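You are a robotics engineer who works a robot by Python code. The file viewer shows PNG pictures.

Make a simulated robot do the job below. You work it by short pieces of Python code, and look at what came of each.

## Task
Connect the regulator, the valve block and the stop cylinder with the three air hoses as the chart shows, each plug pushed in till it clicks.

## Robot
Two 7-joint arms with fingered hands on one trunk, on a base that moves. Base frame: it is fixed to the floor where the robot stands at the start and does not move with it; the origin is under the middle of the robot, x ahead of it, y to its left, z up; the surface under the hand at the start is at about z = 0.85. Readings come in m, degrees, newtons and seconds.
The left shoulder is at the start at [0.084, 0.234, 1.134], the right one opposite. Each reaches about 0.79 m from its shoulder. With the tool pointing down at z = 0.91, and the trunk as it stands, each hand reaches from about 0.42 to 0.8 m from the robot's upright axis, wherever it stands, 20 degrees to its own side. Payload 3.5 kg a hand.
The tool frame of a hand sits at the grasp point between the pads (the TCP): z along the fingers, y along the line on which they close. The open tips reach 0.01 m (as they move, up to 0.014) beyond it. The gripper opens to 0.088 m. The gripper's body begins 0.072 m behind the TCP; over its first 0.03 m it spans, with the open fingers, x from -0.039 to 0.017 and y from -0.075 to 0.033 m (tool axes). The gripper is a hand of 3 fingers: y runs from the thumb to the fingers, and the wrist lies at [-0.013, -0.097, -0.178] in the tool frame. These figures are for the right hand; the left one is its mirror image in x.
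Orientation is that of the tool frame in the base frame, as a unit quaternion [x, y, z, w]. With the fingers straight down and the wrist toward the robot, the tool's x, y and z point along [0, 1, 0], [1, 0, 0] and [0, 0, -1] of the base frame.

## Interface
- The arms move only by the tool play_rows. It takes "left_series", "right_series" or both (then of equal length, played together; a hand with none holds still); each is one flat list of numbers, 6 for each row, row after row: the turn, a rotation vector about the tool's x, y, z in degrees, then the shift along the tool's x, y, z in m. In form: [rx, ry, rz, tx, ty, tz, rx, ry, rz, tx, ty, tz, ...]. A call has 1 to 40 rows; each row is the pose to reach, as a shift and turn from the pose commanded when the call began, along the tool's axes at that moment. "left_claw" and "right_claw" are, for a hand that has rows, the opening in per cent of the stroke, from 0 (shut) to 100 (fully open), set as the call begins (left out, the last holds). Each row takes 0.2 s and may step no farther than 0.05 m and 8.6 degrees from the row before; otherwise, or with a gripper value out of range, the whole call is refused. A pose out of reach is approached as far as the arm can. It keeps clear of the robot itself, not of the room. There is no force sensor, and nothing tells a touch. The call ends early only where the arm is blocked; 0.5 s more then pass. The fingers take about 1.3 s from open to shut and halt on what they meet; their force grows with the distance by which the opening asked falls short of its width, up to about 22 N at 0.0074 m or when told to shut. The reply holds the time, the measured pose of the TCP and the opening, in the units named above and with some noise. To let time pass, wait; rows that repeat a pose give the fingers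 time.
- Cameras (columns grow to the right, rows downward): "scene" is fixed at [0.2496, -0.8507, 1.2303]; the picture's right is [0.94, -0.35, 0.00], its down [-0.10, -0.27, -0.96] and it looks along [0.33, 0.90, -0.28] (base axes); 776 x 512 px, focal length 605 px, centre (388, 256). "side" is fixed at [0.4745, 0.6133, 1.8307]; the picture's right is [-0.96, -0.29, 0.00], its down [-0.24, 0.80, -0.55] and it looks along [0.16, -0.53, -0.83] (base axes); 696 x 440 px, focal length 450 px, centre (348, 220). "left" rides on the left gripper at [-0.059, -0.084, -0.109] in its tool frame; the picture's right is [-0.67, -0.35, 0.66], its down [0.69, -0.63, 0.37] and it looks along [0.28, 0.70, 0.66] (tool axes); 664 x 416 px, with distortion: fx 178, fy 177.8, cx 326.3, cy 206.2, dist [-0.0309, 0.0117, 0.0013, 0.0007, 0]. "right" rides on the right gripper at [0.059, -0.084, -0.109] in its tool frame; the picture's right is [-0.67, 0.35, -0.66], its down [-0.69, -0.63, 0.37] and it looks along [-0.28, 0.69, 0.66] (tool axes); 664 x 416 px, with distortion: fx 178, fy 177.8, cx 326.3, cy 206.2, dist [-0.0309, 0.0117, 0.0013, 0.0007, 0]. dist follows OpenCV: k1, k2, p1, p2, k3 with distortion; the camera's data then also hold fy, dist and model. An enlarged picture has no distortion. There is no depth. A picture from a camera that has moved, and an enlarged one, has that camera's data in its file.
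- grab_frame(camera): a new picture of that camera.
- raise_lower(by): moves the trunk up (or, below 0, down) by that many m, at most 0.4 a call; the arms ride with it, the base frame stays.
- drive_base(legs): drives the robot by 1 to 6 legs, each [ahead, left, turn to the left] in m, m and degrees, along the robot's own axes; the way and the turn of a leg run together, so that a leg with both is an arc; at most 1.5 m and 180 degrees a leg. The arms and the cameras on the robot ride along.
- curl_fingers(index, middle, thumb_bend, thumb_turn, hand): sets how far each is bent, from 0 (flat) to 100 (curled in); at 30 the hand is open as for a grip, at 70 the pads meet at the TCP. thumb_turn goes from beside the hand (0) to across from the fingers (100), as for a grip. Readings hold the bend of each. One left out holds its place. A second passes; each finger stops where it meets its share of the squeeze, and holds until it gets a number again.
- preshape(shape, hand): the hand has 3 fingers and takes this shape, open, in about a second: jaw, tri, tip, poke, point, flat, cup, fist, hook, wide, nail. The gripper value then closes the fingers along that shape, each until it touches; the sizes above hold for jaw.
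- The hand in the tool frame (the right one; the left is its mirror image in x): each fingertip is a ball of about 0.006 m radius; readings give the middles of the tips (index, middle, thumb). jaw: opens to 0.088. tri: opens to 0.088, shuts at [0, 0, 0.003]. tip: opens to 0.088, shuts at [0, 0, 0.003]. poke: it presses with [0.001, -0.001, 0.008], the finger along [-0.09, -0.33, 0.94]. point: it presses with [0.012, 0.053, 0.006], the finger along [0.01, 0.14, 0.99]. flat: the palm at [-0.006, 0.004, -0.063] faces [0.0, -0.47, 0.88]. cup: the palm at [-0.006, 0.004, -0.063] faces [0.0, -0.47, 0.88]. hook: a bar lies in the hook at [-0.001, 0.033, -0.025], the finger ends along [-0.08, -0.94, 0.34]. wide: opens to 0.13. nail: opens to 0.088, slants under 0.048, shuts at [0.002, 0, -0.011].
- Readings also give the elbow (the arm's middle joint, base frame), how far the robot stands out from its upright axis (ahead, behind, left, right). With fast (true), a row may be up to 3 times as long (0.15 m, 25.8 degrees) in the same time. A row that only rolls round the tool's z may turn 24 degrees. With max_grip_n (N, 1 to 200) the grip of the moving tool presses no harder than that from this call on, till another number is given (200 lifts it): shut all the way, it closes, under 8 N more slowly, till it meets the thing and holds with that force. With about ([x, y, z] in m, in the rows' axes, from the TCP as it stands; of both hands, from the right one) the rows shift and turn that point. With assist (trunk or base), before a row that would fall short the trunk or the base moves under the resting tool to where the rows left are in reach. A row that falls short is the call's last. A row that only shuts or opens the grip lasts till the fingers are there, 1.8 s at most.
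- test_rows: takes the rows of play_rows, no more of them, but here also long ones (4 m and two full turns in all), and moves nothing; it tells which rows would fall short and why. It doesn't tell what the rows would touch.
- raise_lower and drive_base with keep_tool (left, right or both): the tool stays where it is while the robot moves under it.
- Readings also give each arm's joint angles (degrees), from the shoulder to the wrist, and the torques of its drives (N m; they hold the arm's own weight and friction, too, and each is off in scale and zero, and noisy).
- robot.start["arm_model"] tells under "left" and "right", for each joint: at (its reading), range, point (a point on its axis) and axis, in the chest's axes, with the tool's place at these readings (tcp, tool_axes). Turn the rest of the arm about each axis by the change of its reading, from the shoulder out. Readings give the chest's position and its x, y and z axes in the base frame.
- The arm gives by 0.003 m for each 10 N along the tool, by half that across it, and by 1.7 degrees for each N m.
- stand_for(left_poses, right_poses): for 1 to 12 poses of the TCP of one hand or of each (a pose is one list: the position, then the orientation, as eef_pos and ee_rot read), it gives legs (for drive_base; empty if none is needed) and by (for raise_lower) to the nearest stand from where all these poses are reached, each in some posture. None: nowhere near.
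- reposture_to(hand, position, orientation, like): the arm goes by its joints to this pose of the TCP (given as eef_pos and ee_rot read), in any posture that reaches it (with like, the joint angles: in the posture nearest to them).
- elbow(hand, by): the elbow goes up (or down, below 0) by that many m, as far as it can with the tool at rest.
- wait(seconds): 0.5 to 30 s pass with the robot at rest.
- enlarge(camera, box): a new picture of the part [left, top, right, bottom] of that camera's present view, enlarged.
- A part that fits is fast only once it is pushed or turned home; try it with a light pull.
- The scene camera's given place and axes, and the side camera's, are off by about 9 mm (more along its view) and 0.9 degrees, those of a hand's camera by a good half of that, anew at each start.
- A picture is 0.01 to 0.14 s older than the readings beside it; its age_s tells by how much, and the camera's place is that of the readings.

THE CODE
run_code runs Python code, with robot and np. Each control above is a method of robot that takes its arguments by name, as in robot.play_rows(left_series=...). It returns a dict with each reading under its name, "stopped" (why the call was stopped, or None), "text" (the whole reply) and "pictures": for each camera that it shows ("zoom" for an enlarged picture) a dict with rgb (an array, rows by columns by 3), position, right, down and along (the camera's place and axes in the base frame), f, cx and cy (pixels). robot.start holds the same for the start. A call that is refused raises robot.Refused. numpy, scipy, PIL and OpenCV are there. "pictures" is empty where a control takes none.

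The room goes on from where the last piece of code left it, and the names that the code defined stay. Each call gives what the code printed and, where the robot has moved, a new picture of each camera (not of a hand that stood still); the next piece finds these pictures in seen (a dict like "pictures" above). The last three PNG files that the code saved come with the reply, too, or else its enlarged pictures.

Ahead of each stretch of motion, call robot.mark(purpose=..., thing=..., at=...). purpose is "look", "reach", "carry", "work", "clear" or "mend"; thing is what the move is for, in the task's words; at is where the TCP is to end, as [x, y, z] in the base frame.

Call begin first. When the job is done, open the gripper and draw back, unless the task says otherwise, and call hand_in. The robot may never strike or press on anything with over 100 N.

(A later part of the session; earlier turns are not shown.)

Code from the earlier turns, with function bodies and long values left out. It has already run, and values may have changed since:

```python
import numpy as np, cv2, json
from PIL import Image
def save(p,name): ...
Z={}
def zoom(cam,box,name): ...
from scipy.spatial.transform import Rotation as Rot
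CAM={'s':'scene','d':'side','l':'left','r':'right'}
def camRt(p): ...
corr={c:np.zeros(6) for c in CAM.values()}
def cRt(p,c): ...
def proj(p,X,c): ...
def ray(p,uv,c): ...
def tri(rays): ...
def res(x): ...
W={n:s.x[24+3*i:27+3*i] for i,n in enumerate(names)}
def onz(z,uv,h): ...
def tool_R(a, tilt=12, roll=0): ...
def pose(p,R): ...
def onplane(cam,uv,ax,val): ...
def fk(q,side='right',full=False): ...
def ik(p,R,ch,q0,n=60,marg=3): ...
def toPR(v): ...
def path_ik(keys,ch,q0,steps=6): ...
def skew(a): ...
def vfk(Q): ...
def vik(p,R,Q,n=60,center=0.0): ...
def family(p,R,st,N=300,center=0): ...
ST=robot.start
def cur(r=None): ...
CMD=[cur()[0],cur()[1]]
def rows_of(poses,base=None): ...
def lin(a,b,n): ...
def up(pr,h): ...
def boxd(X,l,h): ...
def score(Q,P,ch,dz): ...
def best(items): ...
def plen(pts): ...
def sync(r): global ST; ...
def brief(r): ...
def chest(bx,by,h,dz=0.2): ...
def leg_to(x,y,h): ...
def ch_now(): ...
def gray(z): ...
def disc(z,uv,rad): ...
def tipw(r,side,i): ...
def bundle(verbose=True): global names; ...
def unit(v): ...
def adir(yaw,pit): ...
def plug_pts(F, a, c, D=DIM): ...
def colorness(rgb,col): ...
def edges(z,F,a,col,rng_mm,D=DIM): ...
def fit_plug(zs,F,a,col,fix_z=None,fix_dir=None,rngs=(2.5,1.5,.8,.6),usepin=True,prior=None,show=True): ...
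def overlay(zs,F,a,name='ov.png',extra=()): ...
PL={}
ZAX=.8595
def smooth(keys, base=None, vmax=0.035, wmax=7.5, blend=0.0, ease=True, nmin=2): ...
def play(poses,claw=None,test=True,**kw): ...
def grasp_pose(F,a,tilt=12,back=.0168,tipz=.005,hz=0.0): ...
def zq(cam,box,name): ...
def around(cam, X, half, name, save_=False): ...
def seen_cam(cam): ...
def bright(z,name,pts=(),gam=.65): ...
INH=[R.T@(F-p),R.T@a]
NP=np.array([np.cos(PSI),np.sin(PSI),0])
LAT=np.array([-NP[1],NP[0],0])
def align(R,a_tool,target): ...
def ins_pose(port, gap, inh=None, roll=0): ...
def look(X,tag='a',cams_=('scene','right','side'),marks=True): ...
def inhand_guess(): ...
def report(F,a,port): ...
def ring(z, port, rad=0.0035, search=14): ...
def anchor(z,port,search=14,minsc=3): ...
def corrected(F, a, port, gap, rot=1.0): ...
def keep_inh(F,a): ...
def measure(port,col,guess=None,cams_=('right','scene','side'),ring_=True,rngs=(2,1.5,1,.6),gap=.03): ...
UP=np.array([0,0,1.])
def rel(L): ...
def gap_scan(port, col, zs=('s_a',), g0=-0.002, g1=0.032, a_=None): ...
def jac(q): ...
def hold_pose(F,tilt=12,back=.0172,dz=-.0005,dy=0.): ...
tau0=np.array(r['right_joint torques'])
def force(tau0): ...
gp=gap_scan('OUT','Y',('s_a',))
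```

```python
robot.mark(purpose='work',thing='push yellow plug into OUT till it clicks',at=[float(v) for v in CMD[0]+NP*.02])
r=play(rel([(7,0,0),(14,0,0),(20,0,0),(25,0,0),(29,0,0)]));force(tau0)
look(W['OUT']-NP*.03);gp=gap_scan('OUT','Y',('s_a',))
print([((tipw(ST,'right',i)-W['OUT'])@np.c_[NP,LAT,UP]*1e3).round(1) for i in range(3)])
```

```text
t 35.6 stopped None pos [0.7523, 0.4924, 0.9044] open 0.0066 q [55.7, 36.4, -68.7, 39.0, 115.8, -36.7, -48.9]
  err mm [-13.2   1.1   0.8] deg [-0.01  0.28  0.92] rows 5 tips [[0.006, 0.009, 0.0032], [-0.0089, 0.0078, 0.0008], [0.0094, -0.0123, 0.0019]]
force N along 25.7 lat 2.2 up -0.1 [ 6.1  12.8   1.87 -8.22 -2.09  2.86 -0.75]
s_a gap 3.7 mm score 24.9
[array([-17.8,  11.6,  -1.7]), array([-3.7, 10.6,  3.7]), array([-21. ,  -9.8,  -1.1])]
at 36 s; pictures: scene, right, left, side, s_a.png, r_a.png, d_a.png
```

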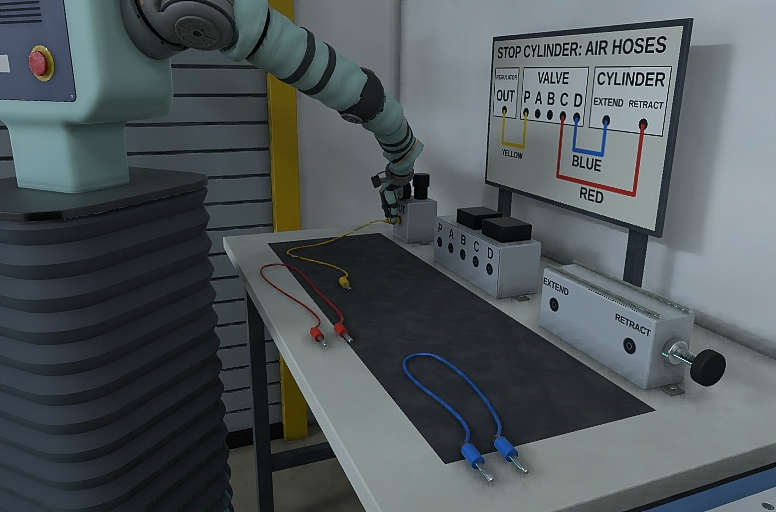

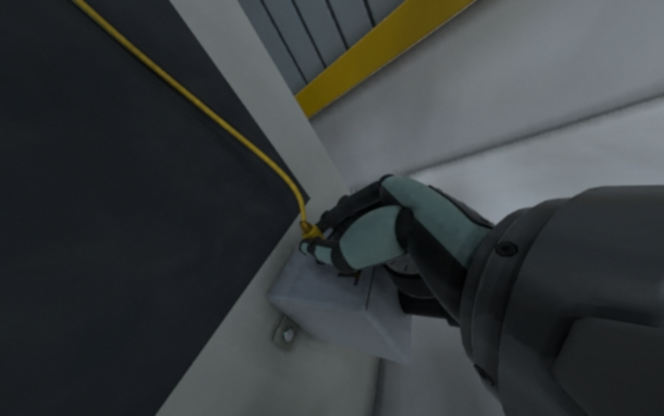

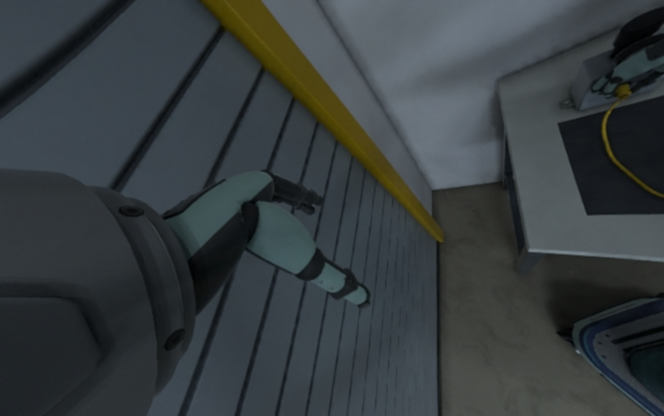

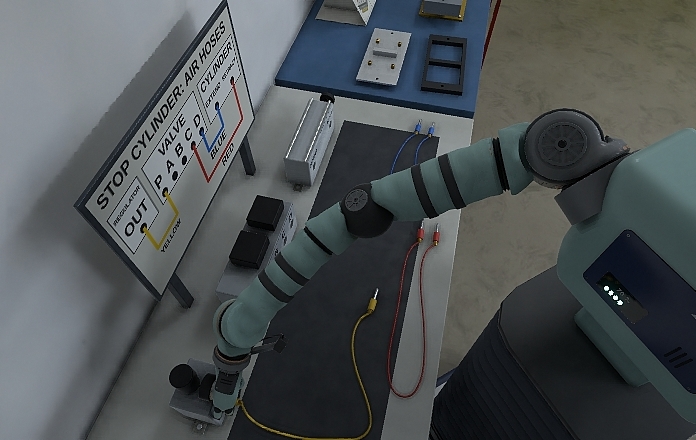

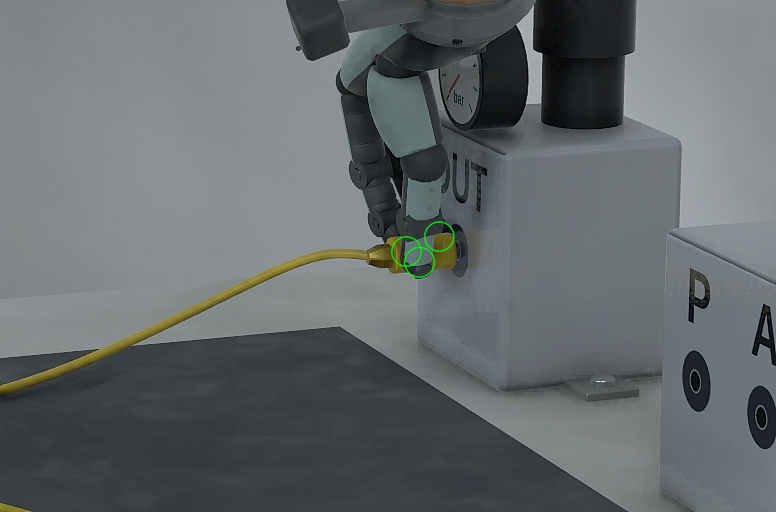

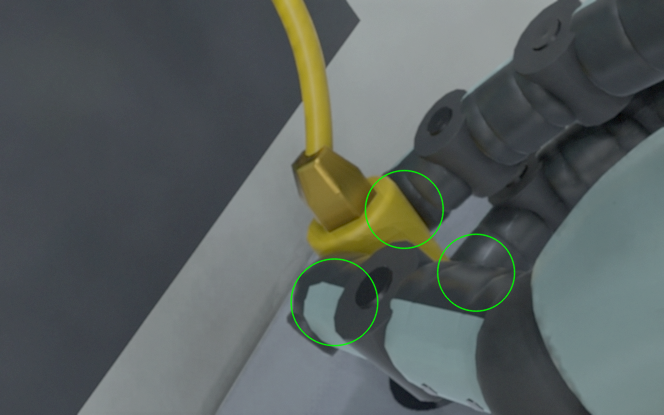

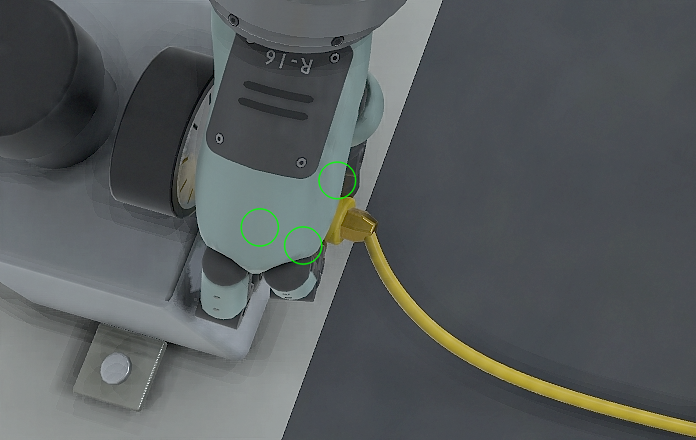

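```python
def hook_pose(F,a=None,tilt=8,yaw=5,back=.0292,dz=0.,dy=0.):
    # index tip 'back' behind the front face; thumb turned a little toward the tip
    a=NP if a is None else a;l=np.array([-a[1],a[0],0])
    R=tool_R(a,tilt)@Rot.from_euler('z',-yaw,degrees=True).as_matrix()
    ti,tm,tt=[R@np.array(v) for v in ([.0053,.008,.004],[-.009,.010,.003],[-.001,-.012,.0026])]
    p=F-a*(back+ti@a)+l*(dy-(tm+tt)@l/2)+UP*(dz-(tm+tt)[2]/2)
    return (p,R),[((p+v-F)@np.c_[a,l,UP]*1e3).round(1) for v in (ti,tm,tt)]
t,tp=hook_pose(W['OUT']-NP*gp,tilt=10);print(tp,t[0],CMD[0])
robot.mark(purpose='mend',thing='yellow plug in OUT, grip behind its shoulder',at=[float(v) for v in t[0]])
r=play(rel([(-8,0,0),(-15,0,0)]))
r=play([tuple(CMD)],claw=27)
r=play(smooth([t],vmax=.007,wmax=3,ease=False))
look(W['OUT']-NP*.03);gp=gap_scan('OUT','Y',('s_a',))
```

```text
[array([-29.2,   8.1,  -3.1]), array([-15.5,  11.3,   0.3]), array([-21.5, -11.3,  -0.3])] [0.7371 0.4897 0.9036] [0.7655 0.4913 0.9036]
t 36.4 stopped None pos [0.7513, 0.4915, 0.9038] open 0.0066 q [55.9, 39.8, -72.8, 46.5, 110.7, -32.5, -41.3]
  err mm [0.8 0.8 0.2] deg [ 0.07 -0.17  0.23] rows 2 tips [[0.006, 0.009, 0.0032], [-0.0093, 0.0078, 0.002], [0.0072, -0.0118, 0.003]]
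t 37.9 stopped None pos [0.7502, 0.4909, 0.9034] open 0.0275 q [55.9, 39.8, -72.9, 46.5, 110.6, -32.4, -41.1]
  err mm [-0.3  0.2 -0.2] deg [-0.03 -0.06  0.11] rows 1 tips [[0.0053, 0.0184, 0.0033], [-0.009, 0.0244, 0.0029], [0.0009, -0.0191, 0.0029]]
t 38.8 stopped None pos [0.737, 0.4903, 0.9044] open 0.0242 q [55.1, 39.8, -70.4, 47.2, 114.0, -37.4, -45.6]
  err mm [-0.1  0.6  0.8] deg [ 0.03 -0.33 -0.17] rows 2 tips [[0.0053, 0.0184, 0.0033], [-0.0094, 0.0178, 0.0034], [0.0009, -0.0191, 0.0029]]
s_a gap 2.8 mm score 23.9
at 39 s; pictures: scene, right, left, side, s_a.png, r_a.png, d_a.png
```

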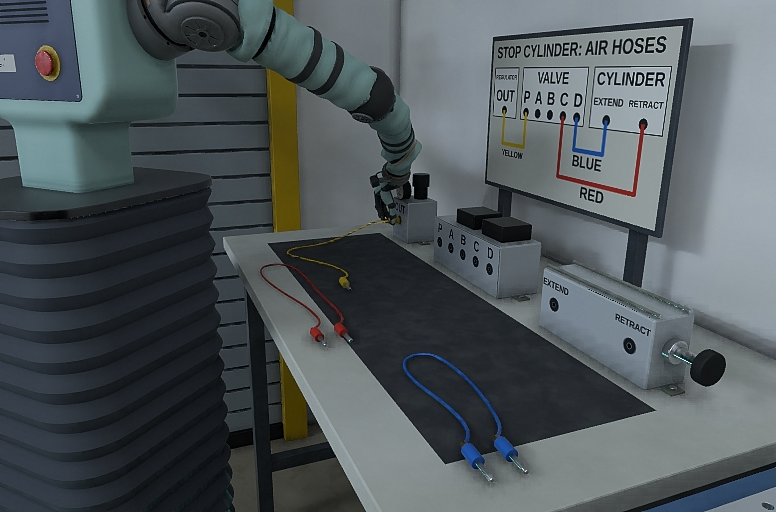

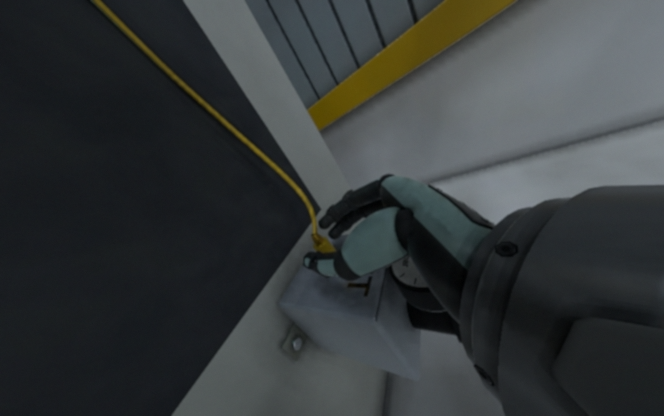

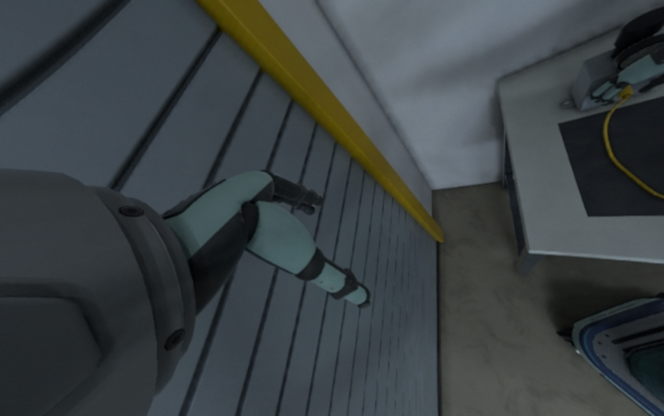

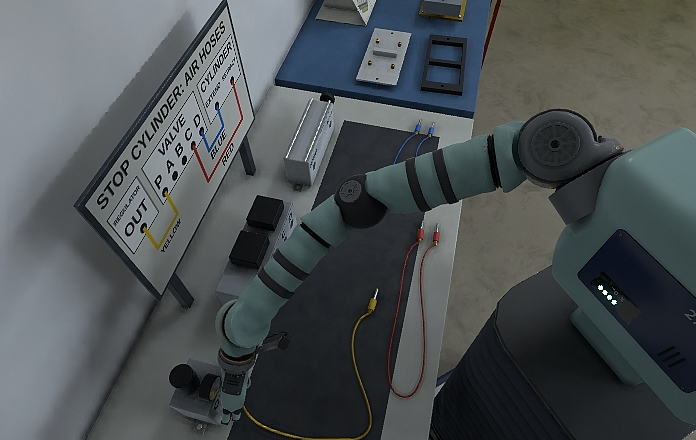

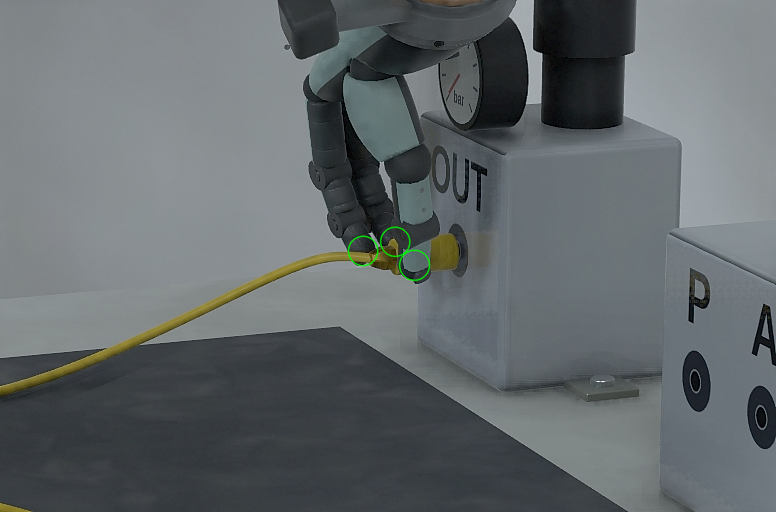

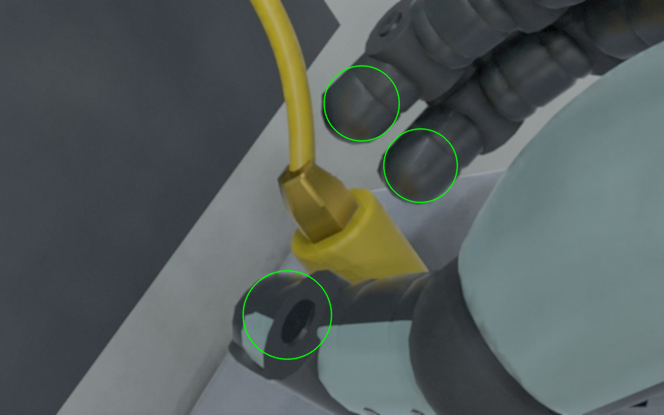

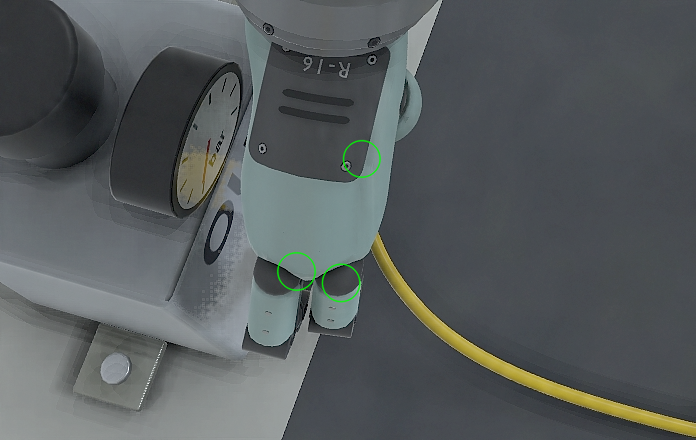

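```python
robot.mark(purpose='work',thing='push yellow plug into OUT till it clicks',at=[float(v) for v in CMD[0]+NP*.004])
def tipsrel(port,gap=0): print('tips rel F',[((tipw(ST,'right',i)-W[port]+NP*gap)@np.c_[NP,LAT,UP]*1e3).round(1) for i in range(3)])
r=play([tuple(CMD)],claw=0);tau0=np.array(r['right_joint torques']);tipsrel('OUT',gp)
look(W['OUT']-NP*.03,'b',cams_=('right',));gap_scan('OUT','Y',[around('scene',W['OUT']-NP*.03,0,'s_a') and 's_a'])
r=play(rel([(4,0,0),(8,0,0),(12,0,0),(16,0,0)]));force(tau0)
look(W['OUT']-NP*.03,cams_=('scene','right'));gp=gap_scan('OUT','Y',('s_a',));tipsrel('OUT',gp)
```

```text
t 40.0 stopped None pos [0.7367, 0.4906, 0.9045] open 0.0078 q [55.1, 39.8, -70.4, 47.3, 114.0, -37.4, -45.5]
  err mm [-0.4  0.9  0.9] deg [ 0.15 -0.21 -0.27] rows 1 tips [[0.0036, 0.0071, 0.0034], [-0.0091, 0.0092, 0.0034], [0.0003, -0.0127, 0.0032]]
tips rel F [array([-28.8,   8.3,  -1.3]), array([-16.5,  11.4,   0.9]), array([-24. , -11.2,  -0.3])]
s_a gap 2.9 mm score 18.2
t 41.2 stopped None pos [0.7435, 0.492, 0.905] open 0.0037 q [55.4, 35.9, -66.0, 38.2, 118.8, -42.6, -52.9]
  err mm [-9.6  1.7  1.4] deg [-0.19  0.35  0.5 ] rows 4 tips [[0.0051, 0.0082, 0.0035], [-0.0095, 0.0083, 0.0031], [0.008, -0.0091, 0.0019]]
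force N along 19.6 lat 1.4 up -0.4 [ 4.27  9.79  1.45 -5.95 -1.73  2.16 -0.6 ]
s_a gap 0.7 mm score 11.7
tips rel F [array([-25.7,  10.3,  -1.2]), array([-11.5,  11.8,   1.6]), array([-27.2,  -7.2,   0.2])]
at 41 s; pictures: scene, right, left, side, r_b.png, s_a.png, r_a.png
```

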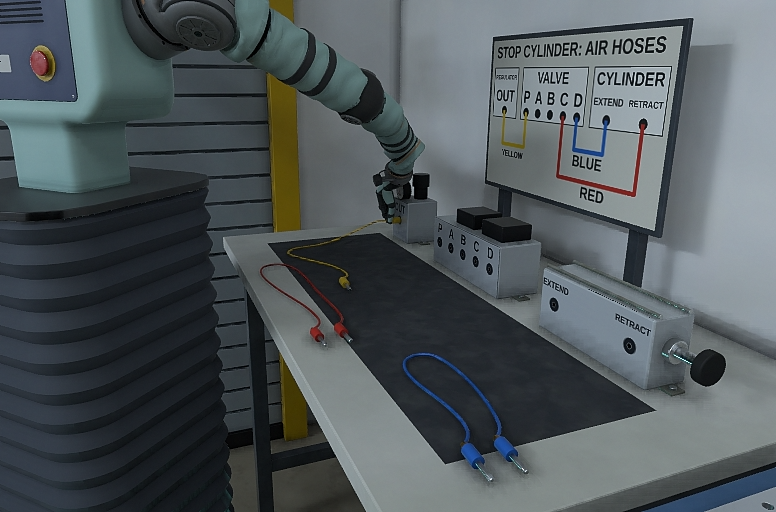

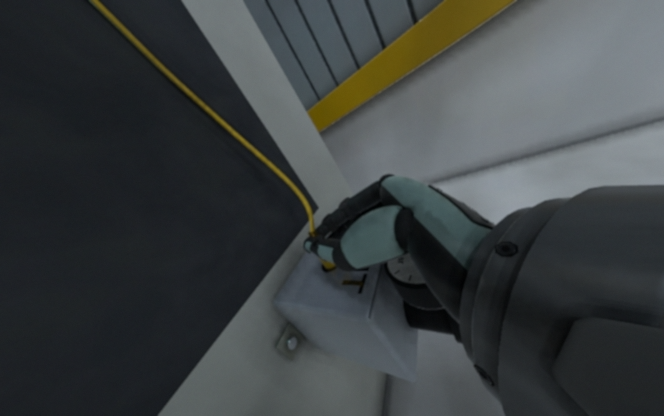

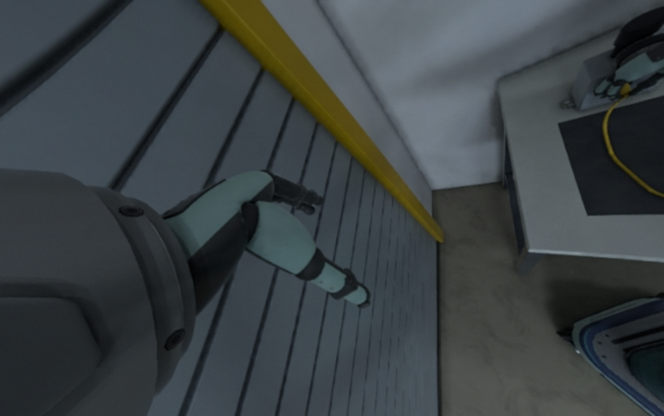

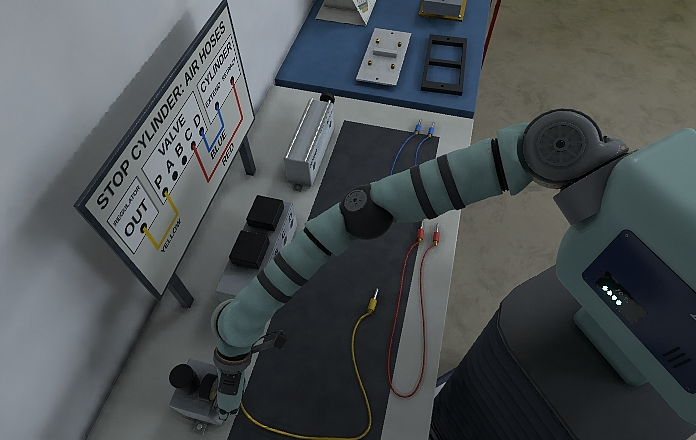

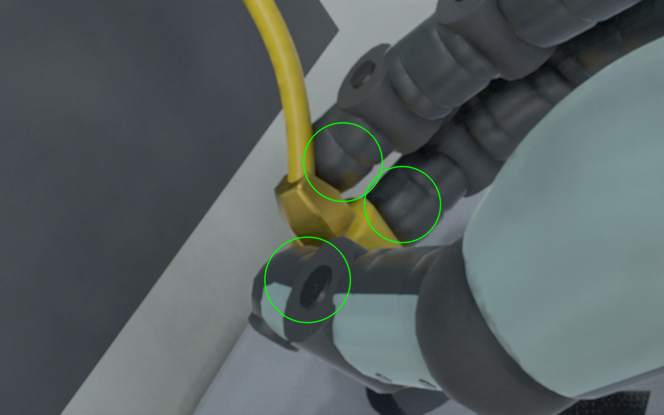

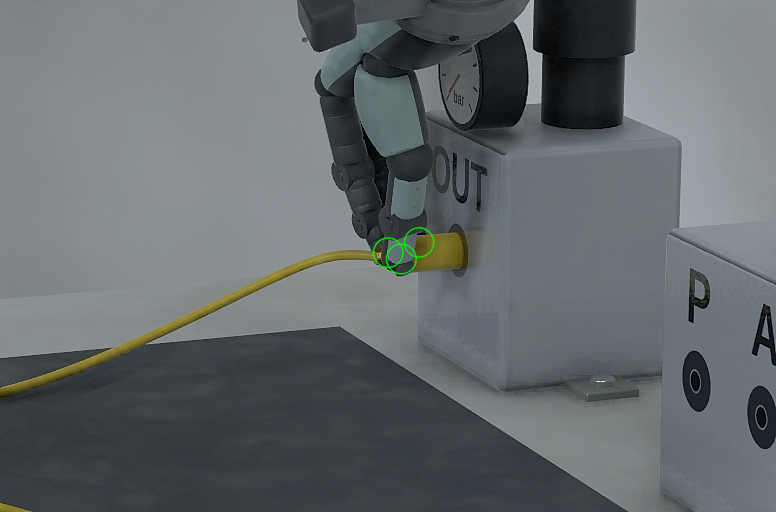

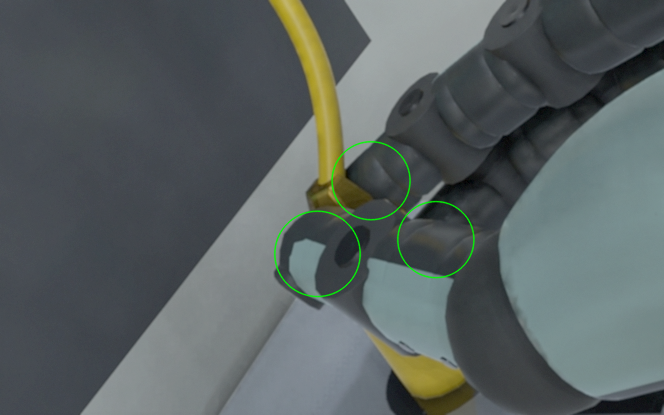

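```python
Z['s_20']=Z['s_a']
r=play(rel([(3,-.4,-.3),(6,-.8,-.6),(8,-1,-.8)]));force(tau0)
look(W['OUT']-NP*.03,cams_=('scene','right'));gp=gap_scan('OUT','Y',('s_a',));tipsrel('OUT',gp)
def crop(z,X,hw=45,k=5):
    uv=proj(Z[z],X,corr[CAM[z[0]]])[0];M=np.array([[k,0,hw*k-k*uv[0]],[0,k,hw*k-k*uv[1]]],float)
    return (255*(cv2.warpAffine(Z[z]['rgb'],M,(2*hw*k,2*hw*k),flags=cv2.INTER_CUBIC)/255.)**.6).astype(np.uint8)
Image.fromarray(np.hstack([crop(z,W['OUT']) for z in ('s_20','s_a','s_b')])).save('cmp.png')
```

```text
t 42.1 stopped None pos [0.7442, 0.4927, 0.9064] open 0.0033 q [55.8, 33.4, -63.5, 32.6, 121.2, -45.4, -57.1]
  err mm [-16.9   3.    3.6] deg [-0.01  0.48  0.98] rows 3 tips [[0.0051, 0.0082, 0.0035], [-0.0091, 0.0075, 0.0046], [0.0097, -0.0089, 0.0022]]
force N along 34.2 lat 3.0 up -2.1 [ 7.55 16.39  1.54 -9.33 -2.87  4.01 -1.05]
s_a gap 0.7 mm score 12.2
tips rel F [array([-25.1,  10.9,   0.2]), array([-10.9,  11.7,   1.5]), array([-28. ,  -6.6,   1. ])]
at 42 s; pictures: scene, left, side, s_a.png, r_a.png, cmp.png
```

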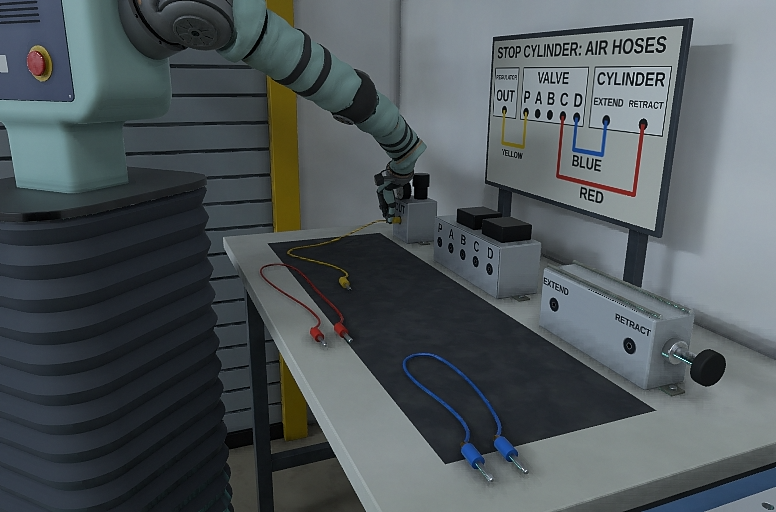

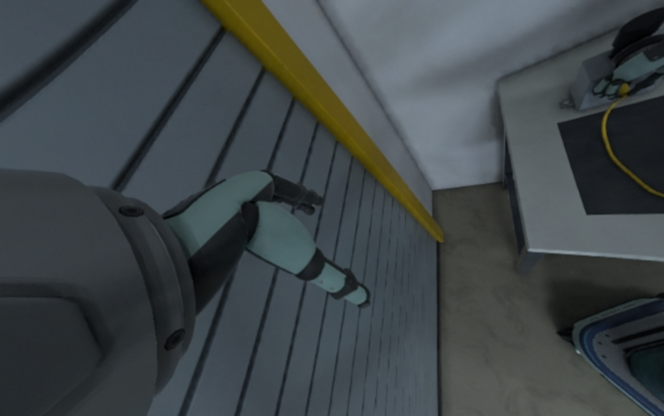

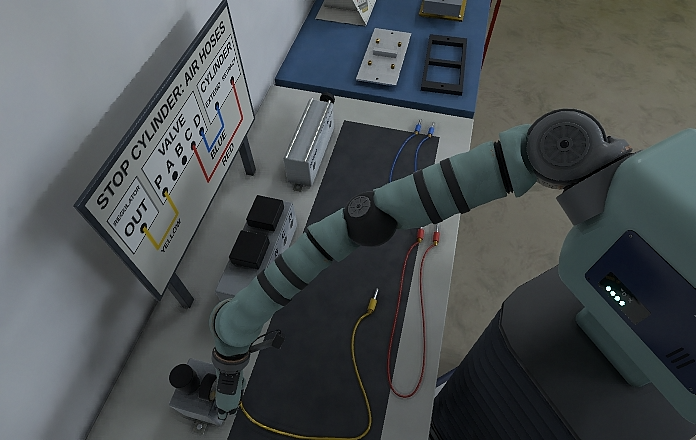

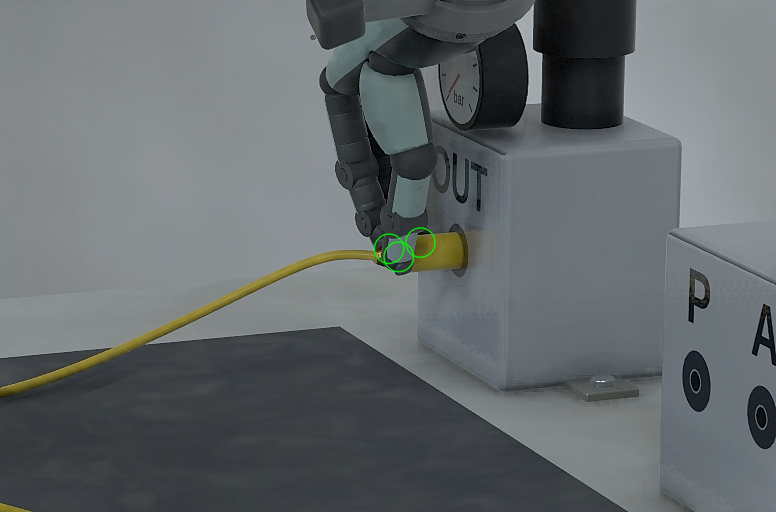

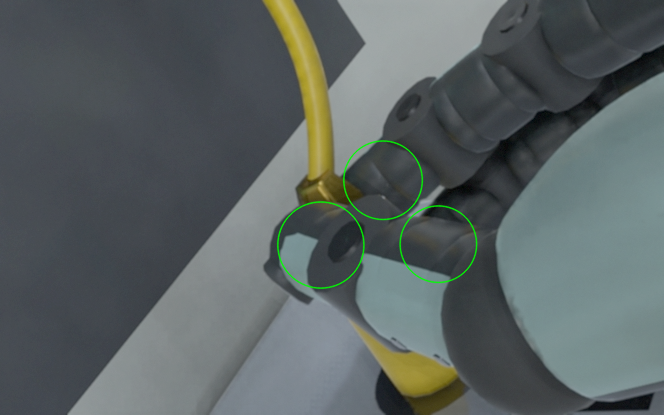

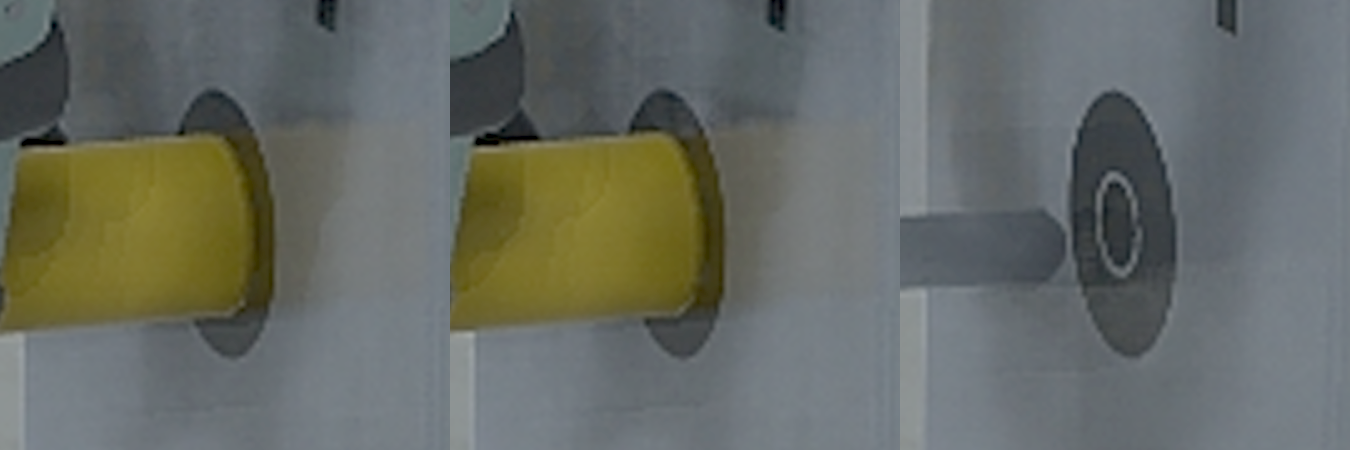

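```python
def find_plug(n,F,a,cams_=('scene','side'),rngs=(3,2,1.5,1,.6),**kw):
    zs=[]
    for c in cams_:
        k={'scene':'s','right':'r','side':'d','left':'l'}[c]+'_p';around(c,F,0,k);zs.append(k)
    PL[n]=fit_plug(zs,F,a,n[0],rngs=rngs,**kw);return PL[n]
F,a=find_plug('Y1',*PL['Y1'])
bright('s_p','s_p.png');bright('d_p','d_p.png')
```

```text
F [0.5431 0.1937 0.8596] yaw -91.51 pitch 0.49 n {'s_p': 69, 'd_p': 70} med 0.09 mm
at 42 s; pictures: ov.png, s_p.png, d_p.png
```

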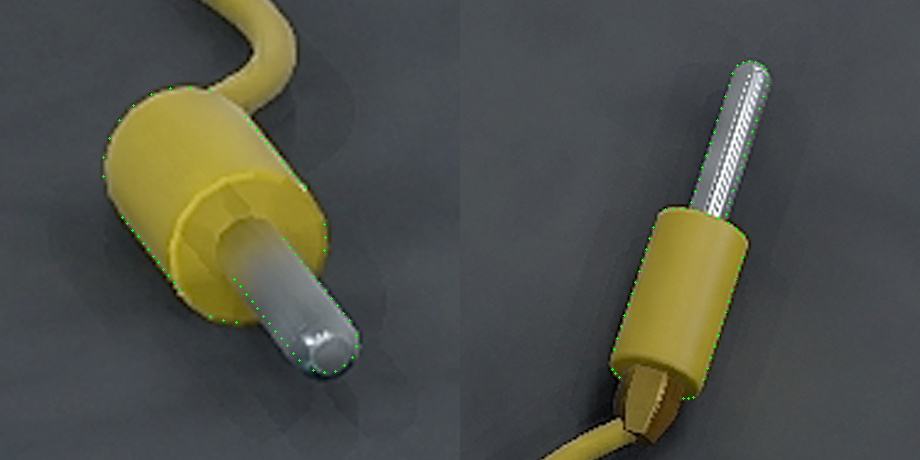

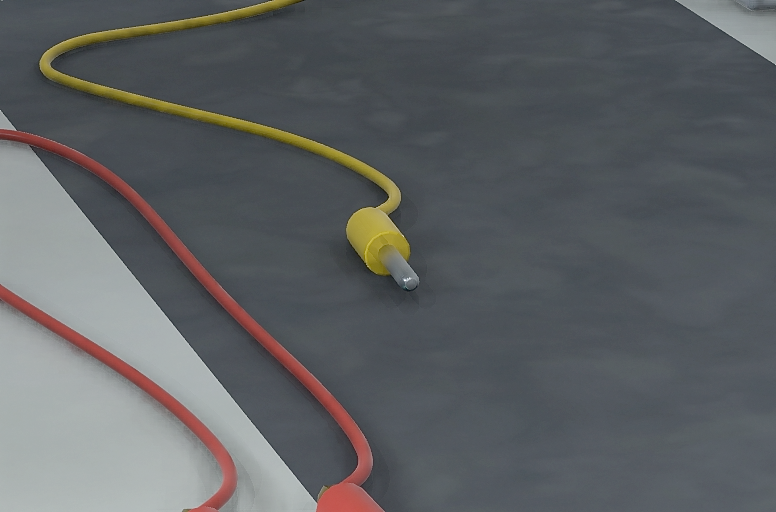

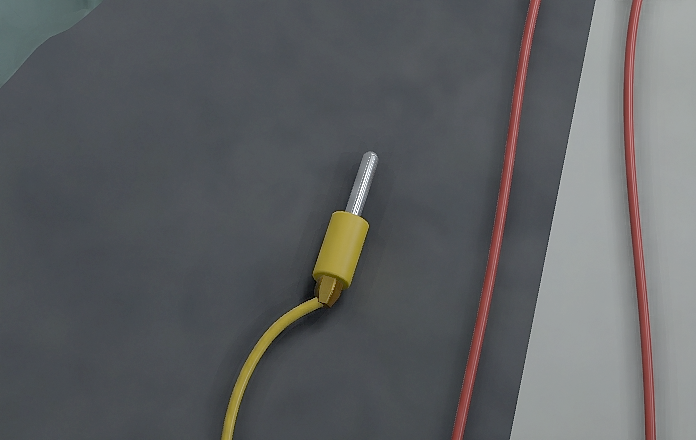

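```python
def table_grasp(n,tilt=4,yaw=7,back=.0288,dz=-.0006):
    F,a=PL[n];F=np.array([F[0],F[1],ZAX]);return hook_pose(F,unit([a[0],a[1],0]),tilt,yaw,back,dz)
g,tp=table_grasp('Y1');print(tp)
robot.mark(purpose='clear',thing='yellow plug in OUT',at=[float(v) for v in CMD[0]-NP*.035+UP*.04])
r=play(rel([(-9,.5,.4),(-18,1,.8),(-20,1,.8)]))
r=play([tuple(CMD)],claw=30)
robot.mark(purpose='reach',thing='second yellow hose plug',at=[float(v) for v in g[0]])
k1=(CMD[0]-NP*.008+UP*.035,CMD[1]);k2=(CMD[0]-NP*.05+UP*.05-LAT*.02,CMD[1])
path=smooth([k1,k2,up(g,.06),up(g,.02)],blend=.016)
path+=lin(up(g,.02),g,2)
r=play(path)
print(gap_scan('OUT','Y',[around('scene',W['OUT']-NP*.03,0,'s_a') and 's_a']))
def tips_vs(F,a):
    a=unit([a[0],a[1],0]);l=np.array([-a[1],a[0],0]);print('tips rel F',[((tipw(ST,'right',i)-F)@np.c_[a,l,UP]*1e3).round(1) for i in range(3)])
tips_vs(*PL['Y1']);look(PL['Y1'][0],cams_=('scene','right'))
```

```text
[array([-28.8,   7.7,  -2.6]), array([-15. ,  11.4,  -0.6]), array([-20.2, -11.4,  -0.6])]
t 43.1 stopped None pos [0.741, 0.491, 0.9049] open 0.002 q [55.0, 38.4, -67.9, 43.9, 115.3, -39.9, -48.2]
  err mm [-0.1  1.2  1.3] deg [0.09 0.02 0.18] rows 3 tips [[0.0051, 0.0038, 0.0037], [-0.01, 0.0081, 0.0043], [0.0062, -0.0075, 0.002]]
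t 44.4 stopped None pos [0.7418, 0.4908, 0.9027] open 0.0274 q [54.9, 38.4, -68.0, 44.0, 115.2, -39.6, -48.1]
  err mm [ 0.7  1.  -0.9] deg [-0.    0.01 -0.06] rows 1 tips [[0.0051, 0.0195, 0.0037], [-0.0094, 0.0188, 0.0028], [-0.0002, -0.0202, 0.0022]]
t 48.8 stopped None pos [0.5449, 0.2167, 0.8618] open 0.027 q [10.5, 59.9, -63.1, 121.8, 32.7, -104.1, 143.3]
  err mm [0.9 0.1 0.5] deg [ 0.11 -0.13  0.03] rows 20 tips [[0.0051, 0.0195, 0.0037], [-0.0094, 0.0188, 0.0028], [-0.0002, -0.0202, 0.0022]]
s_a gap 0.6 mm score 22.9
0.0006000000000000011
tips rel F [array([-30.2,  20. ,  -1.9]), array([-15.8,  21.1,  -0.1]), array([-20.2, -18.8,   0.2])]
at 49 s; pictures: scene, right, left, side, s_a.png, r_a.png
```

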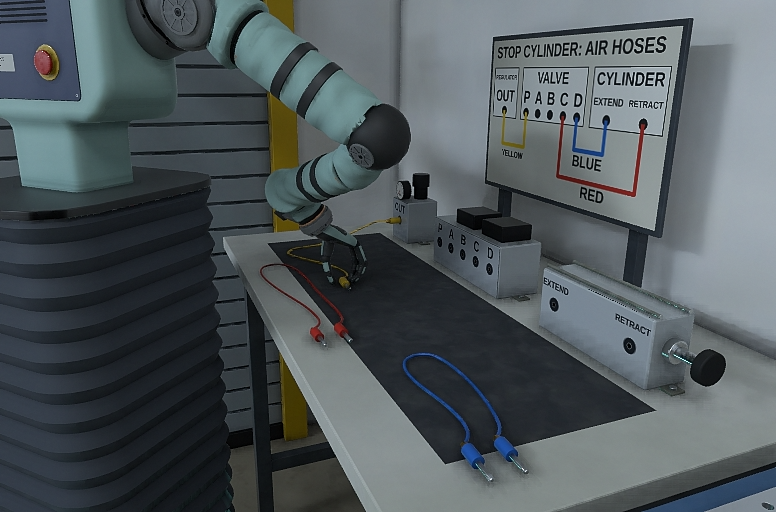

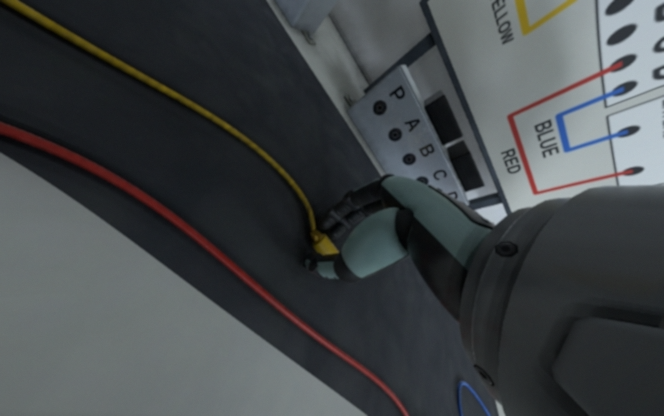

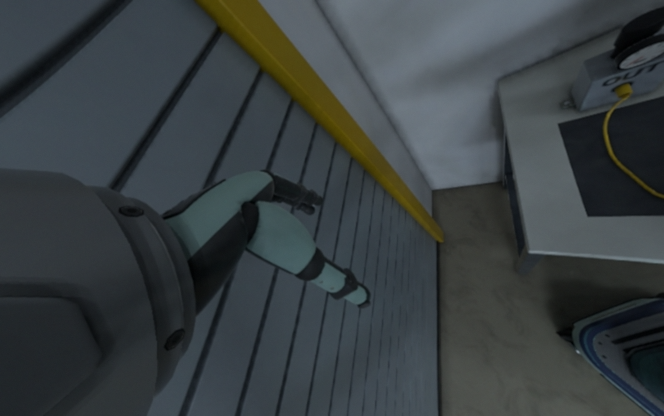

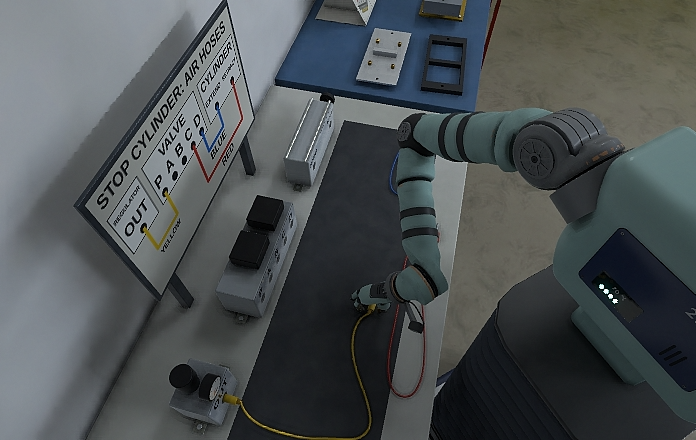

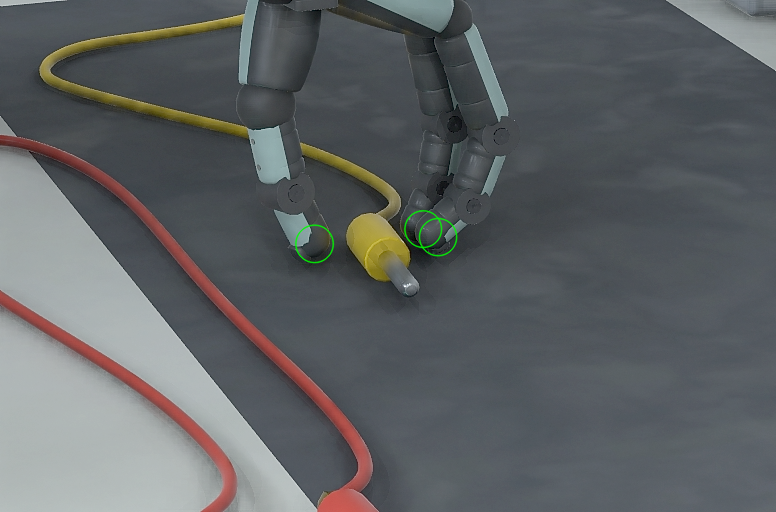

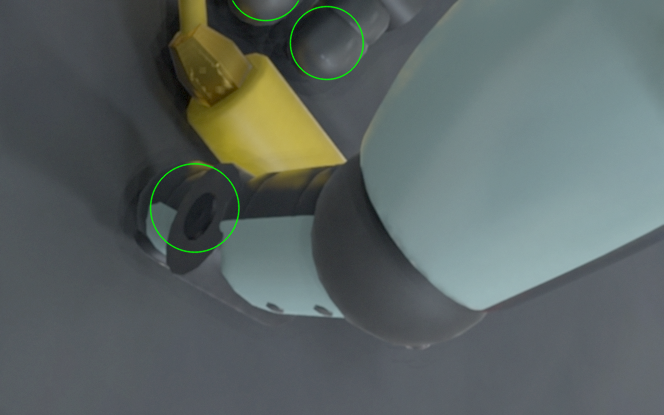

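```python
r=play([tuple(CMD)],claw=0,max_grip_n=8)
Fg=PL['Y1'][0]-PL['Y1'][1]*.008
for c,k in (('scene','s_a'),('right','r_a'),('side','d_a')): around(c,Fg,0,k)
F,a=fit_plug(['r_a','s_a'],*PL['Y1'],'Y',rngs=(3,2,1.5,1,.6));tips_vs(F,a);keep_inh(F,a);print(INH)
look(Fg,'b',cams_=('scene','right'))
```

```text
t 50.1 stopped None pos [0.545, 0.2163, 0.8616] open 0.01 q [10.5, 59.9, -63.2, 121.8, 32.6, -104.0, 143.3]
  err mm [ 1.  -0.3  0.3] deg [ 0.11 -0.13  0.03] rows 1 tips [[0.0047, 0.0077, 0.0036], [-0.0095, 0.01, 0.0026], [0.0004, -0.0133, 0.0029]]
F [0.5417 0.1942 0.859 ] yaw -91.03 pitch 0.69 n {'r_a': 20, 's_a': 65} med 0.08 mm
tips rel F [array([-27.5,  10. ,  -1.4]), array([-13.7,  13.9,   0.6]), array([-20.9, -10.4,  -0.3])]
[array([-0.0215, -0.0054,  0.0041]), array([-0.9919, -0.1137,  0.0558])]
at 50 s; pictures: scene, right, side, ov.png, s_b.png, r_b.png
```

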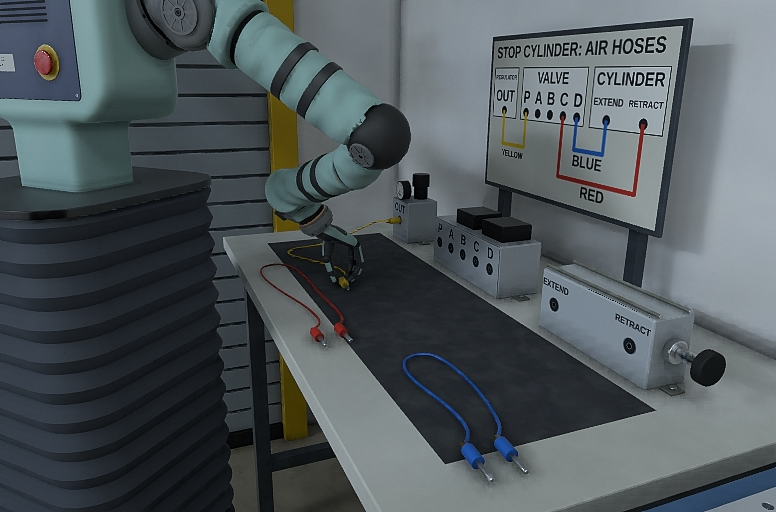

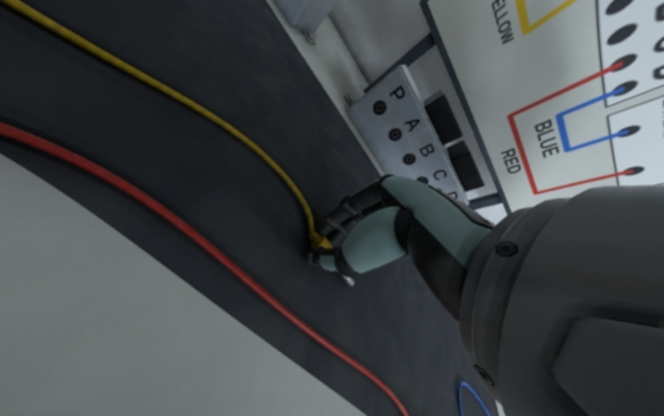

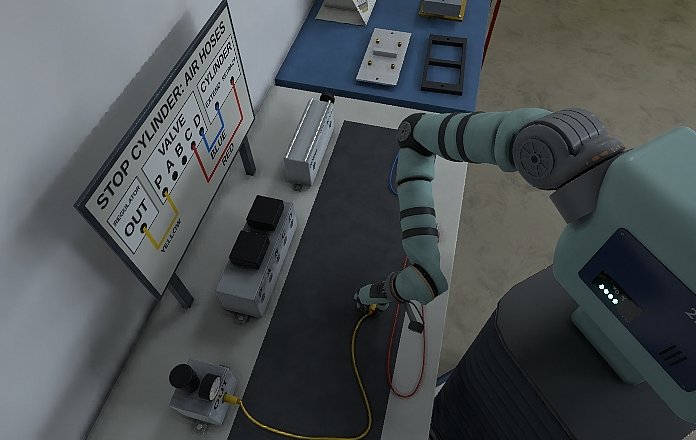

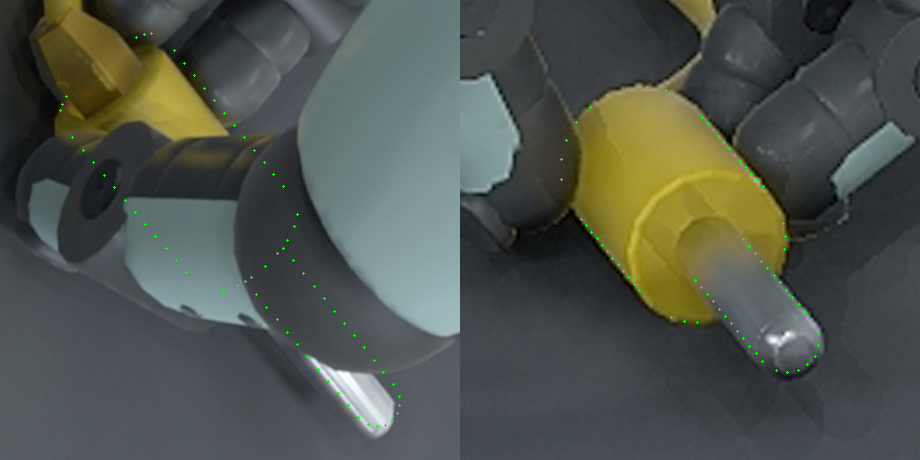

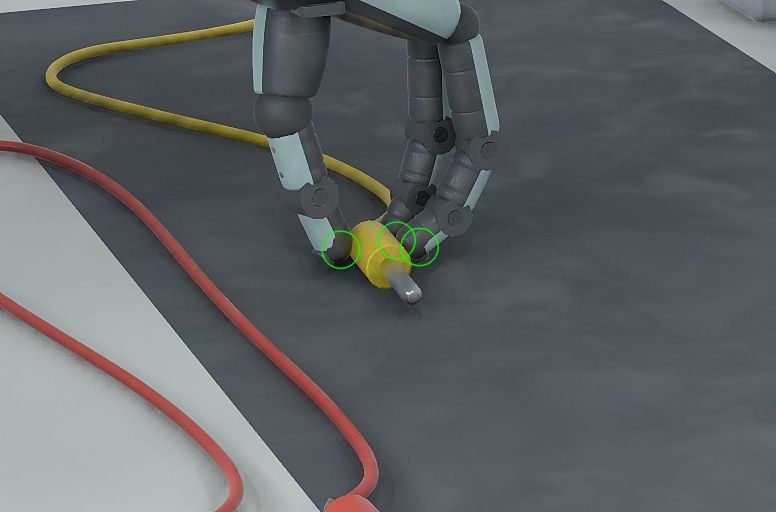

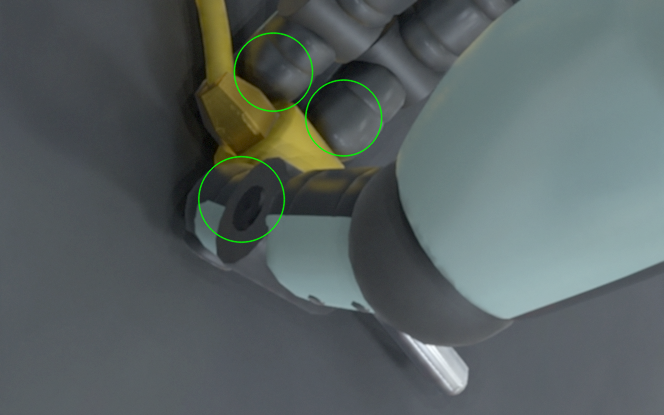

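```python
INH[0]=INH[0]+[0,.0012,0]
def carry(port,what,lift=.05,via=(),gap=.036):
    pre=ins_pose(port,gap);a_=(CMD[0]+UP*lift,CMD[1])
    path=smooth([a_]+list(via)+[(pre[0]-NP*.04+UP*.006,pre[1]),pre],blend=.022)
    robot.mark(purpose='carry',thing=what,at=[float(v) for v in pre[0]])
    return play(path)
r=carry('P','yellow hose plug to valve port P')
F,a=measure('P','Y',rngs=(3,2.5,2,1.5,1,.6))
```

```text
t 54.0 stopped None pos [0.7156, 0.2745, 0.905] open 0.0076 q [69.9, 69.6, -125.1, 78.5, 15.7, 26.8, 45.1]
  err mm [ 0.  -0.7  0.4] deg [ 0.05  0.14 -0.33] rows 17 tips [[0.0047, 0.0077, 0.0036], [-0.0095, 0.01, 0.0026], [-0.0003, -0.0122, 0.0024]]
r_a ring score 12.1 shift 16.0 13.4
s_a ring score 13.0 shift -0.2 -0.0
d_a ring score 7.6 shift -0.0 -0.0
F [0.7388 0.2761 0.8999] yaw 3.52 pitch 0.69 n {'r_a': 28, 's_a': 56, 'd_a': 26} med 0.15 mm
tip rel port mm: along -4.82 lat 2.16 up -1.46 | front gap 34.81 | yaw err 1.09 pitch 0.69 | in hand [-22.8  -1.9   6.4] [-0.995 -0.089  0.042]
at 54 s; pictures: scene, right, side, ov.png
```

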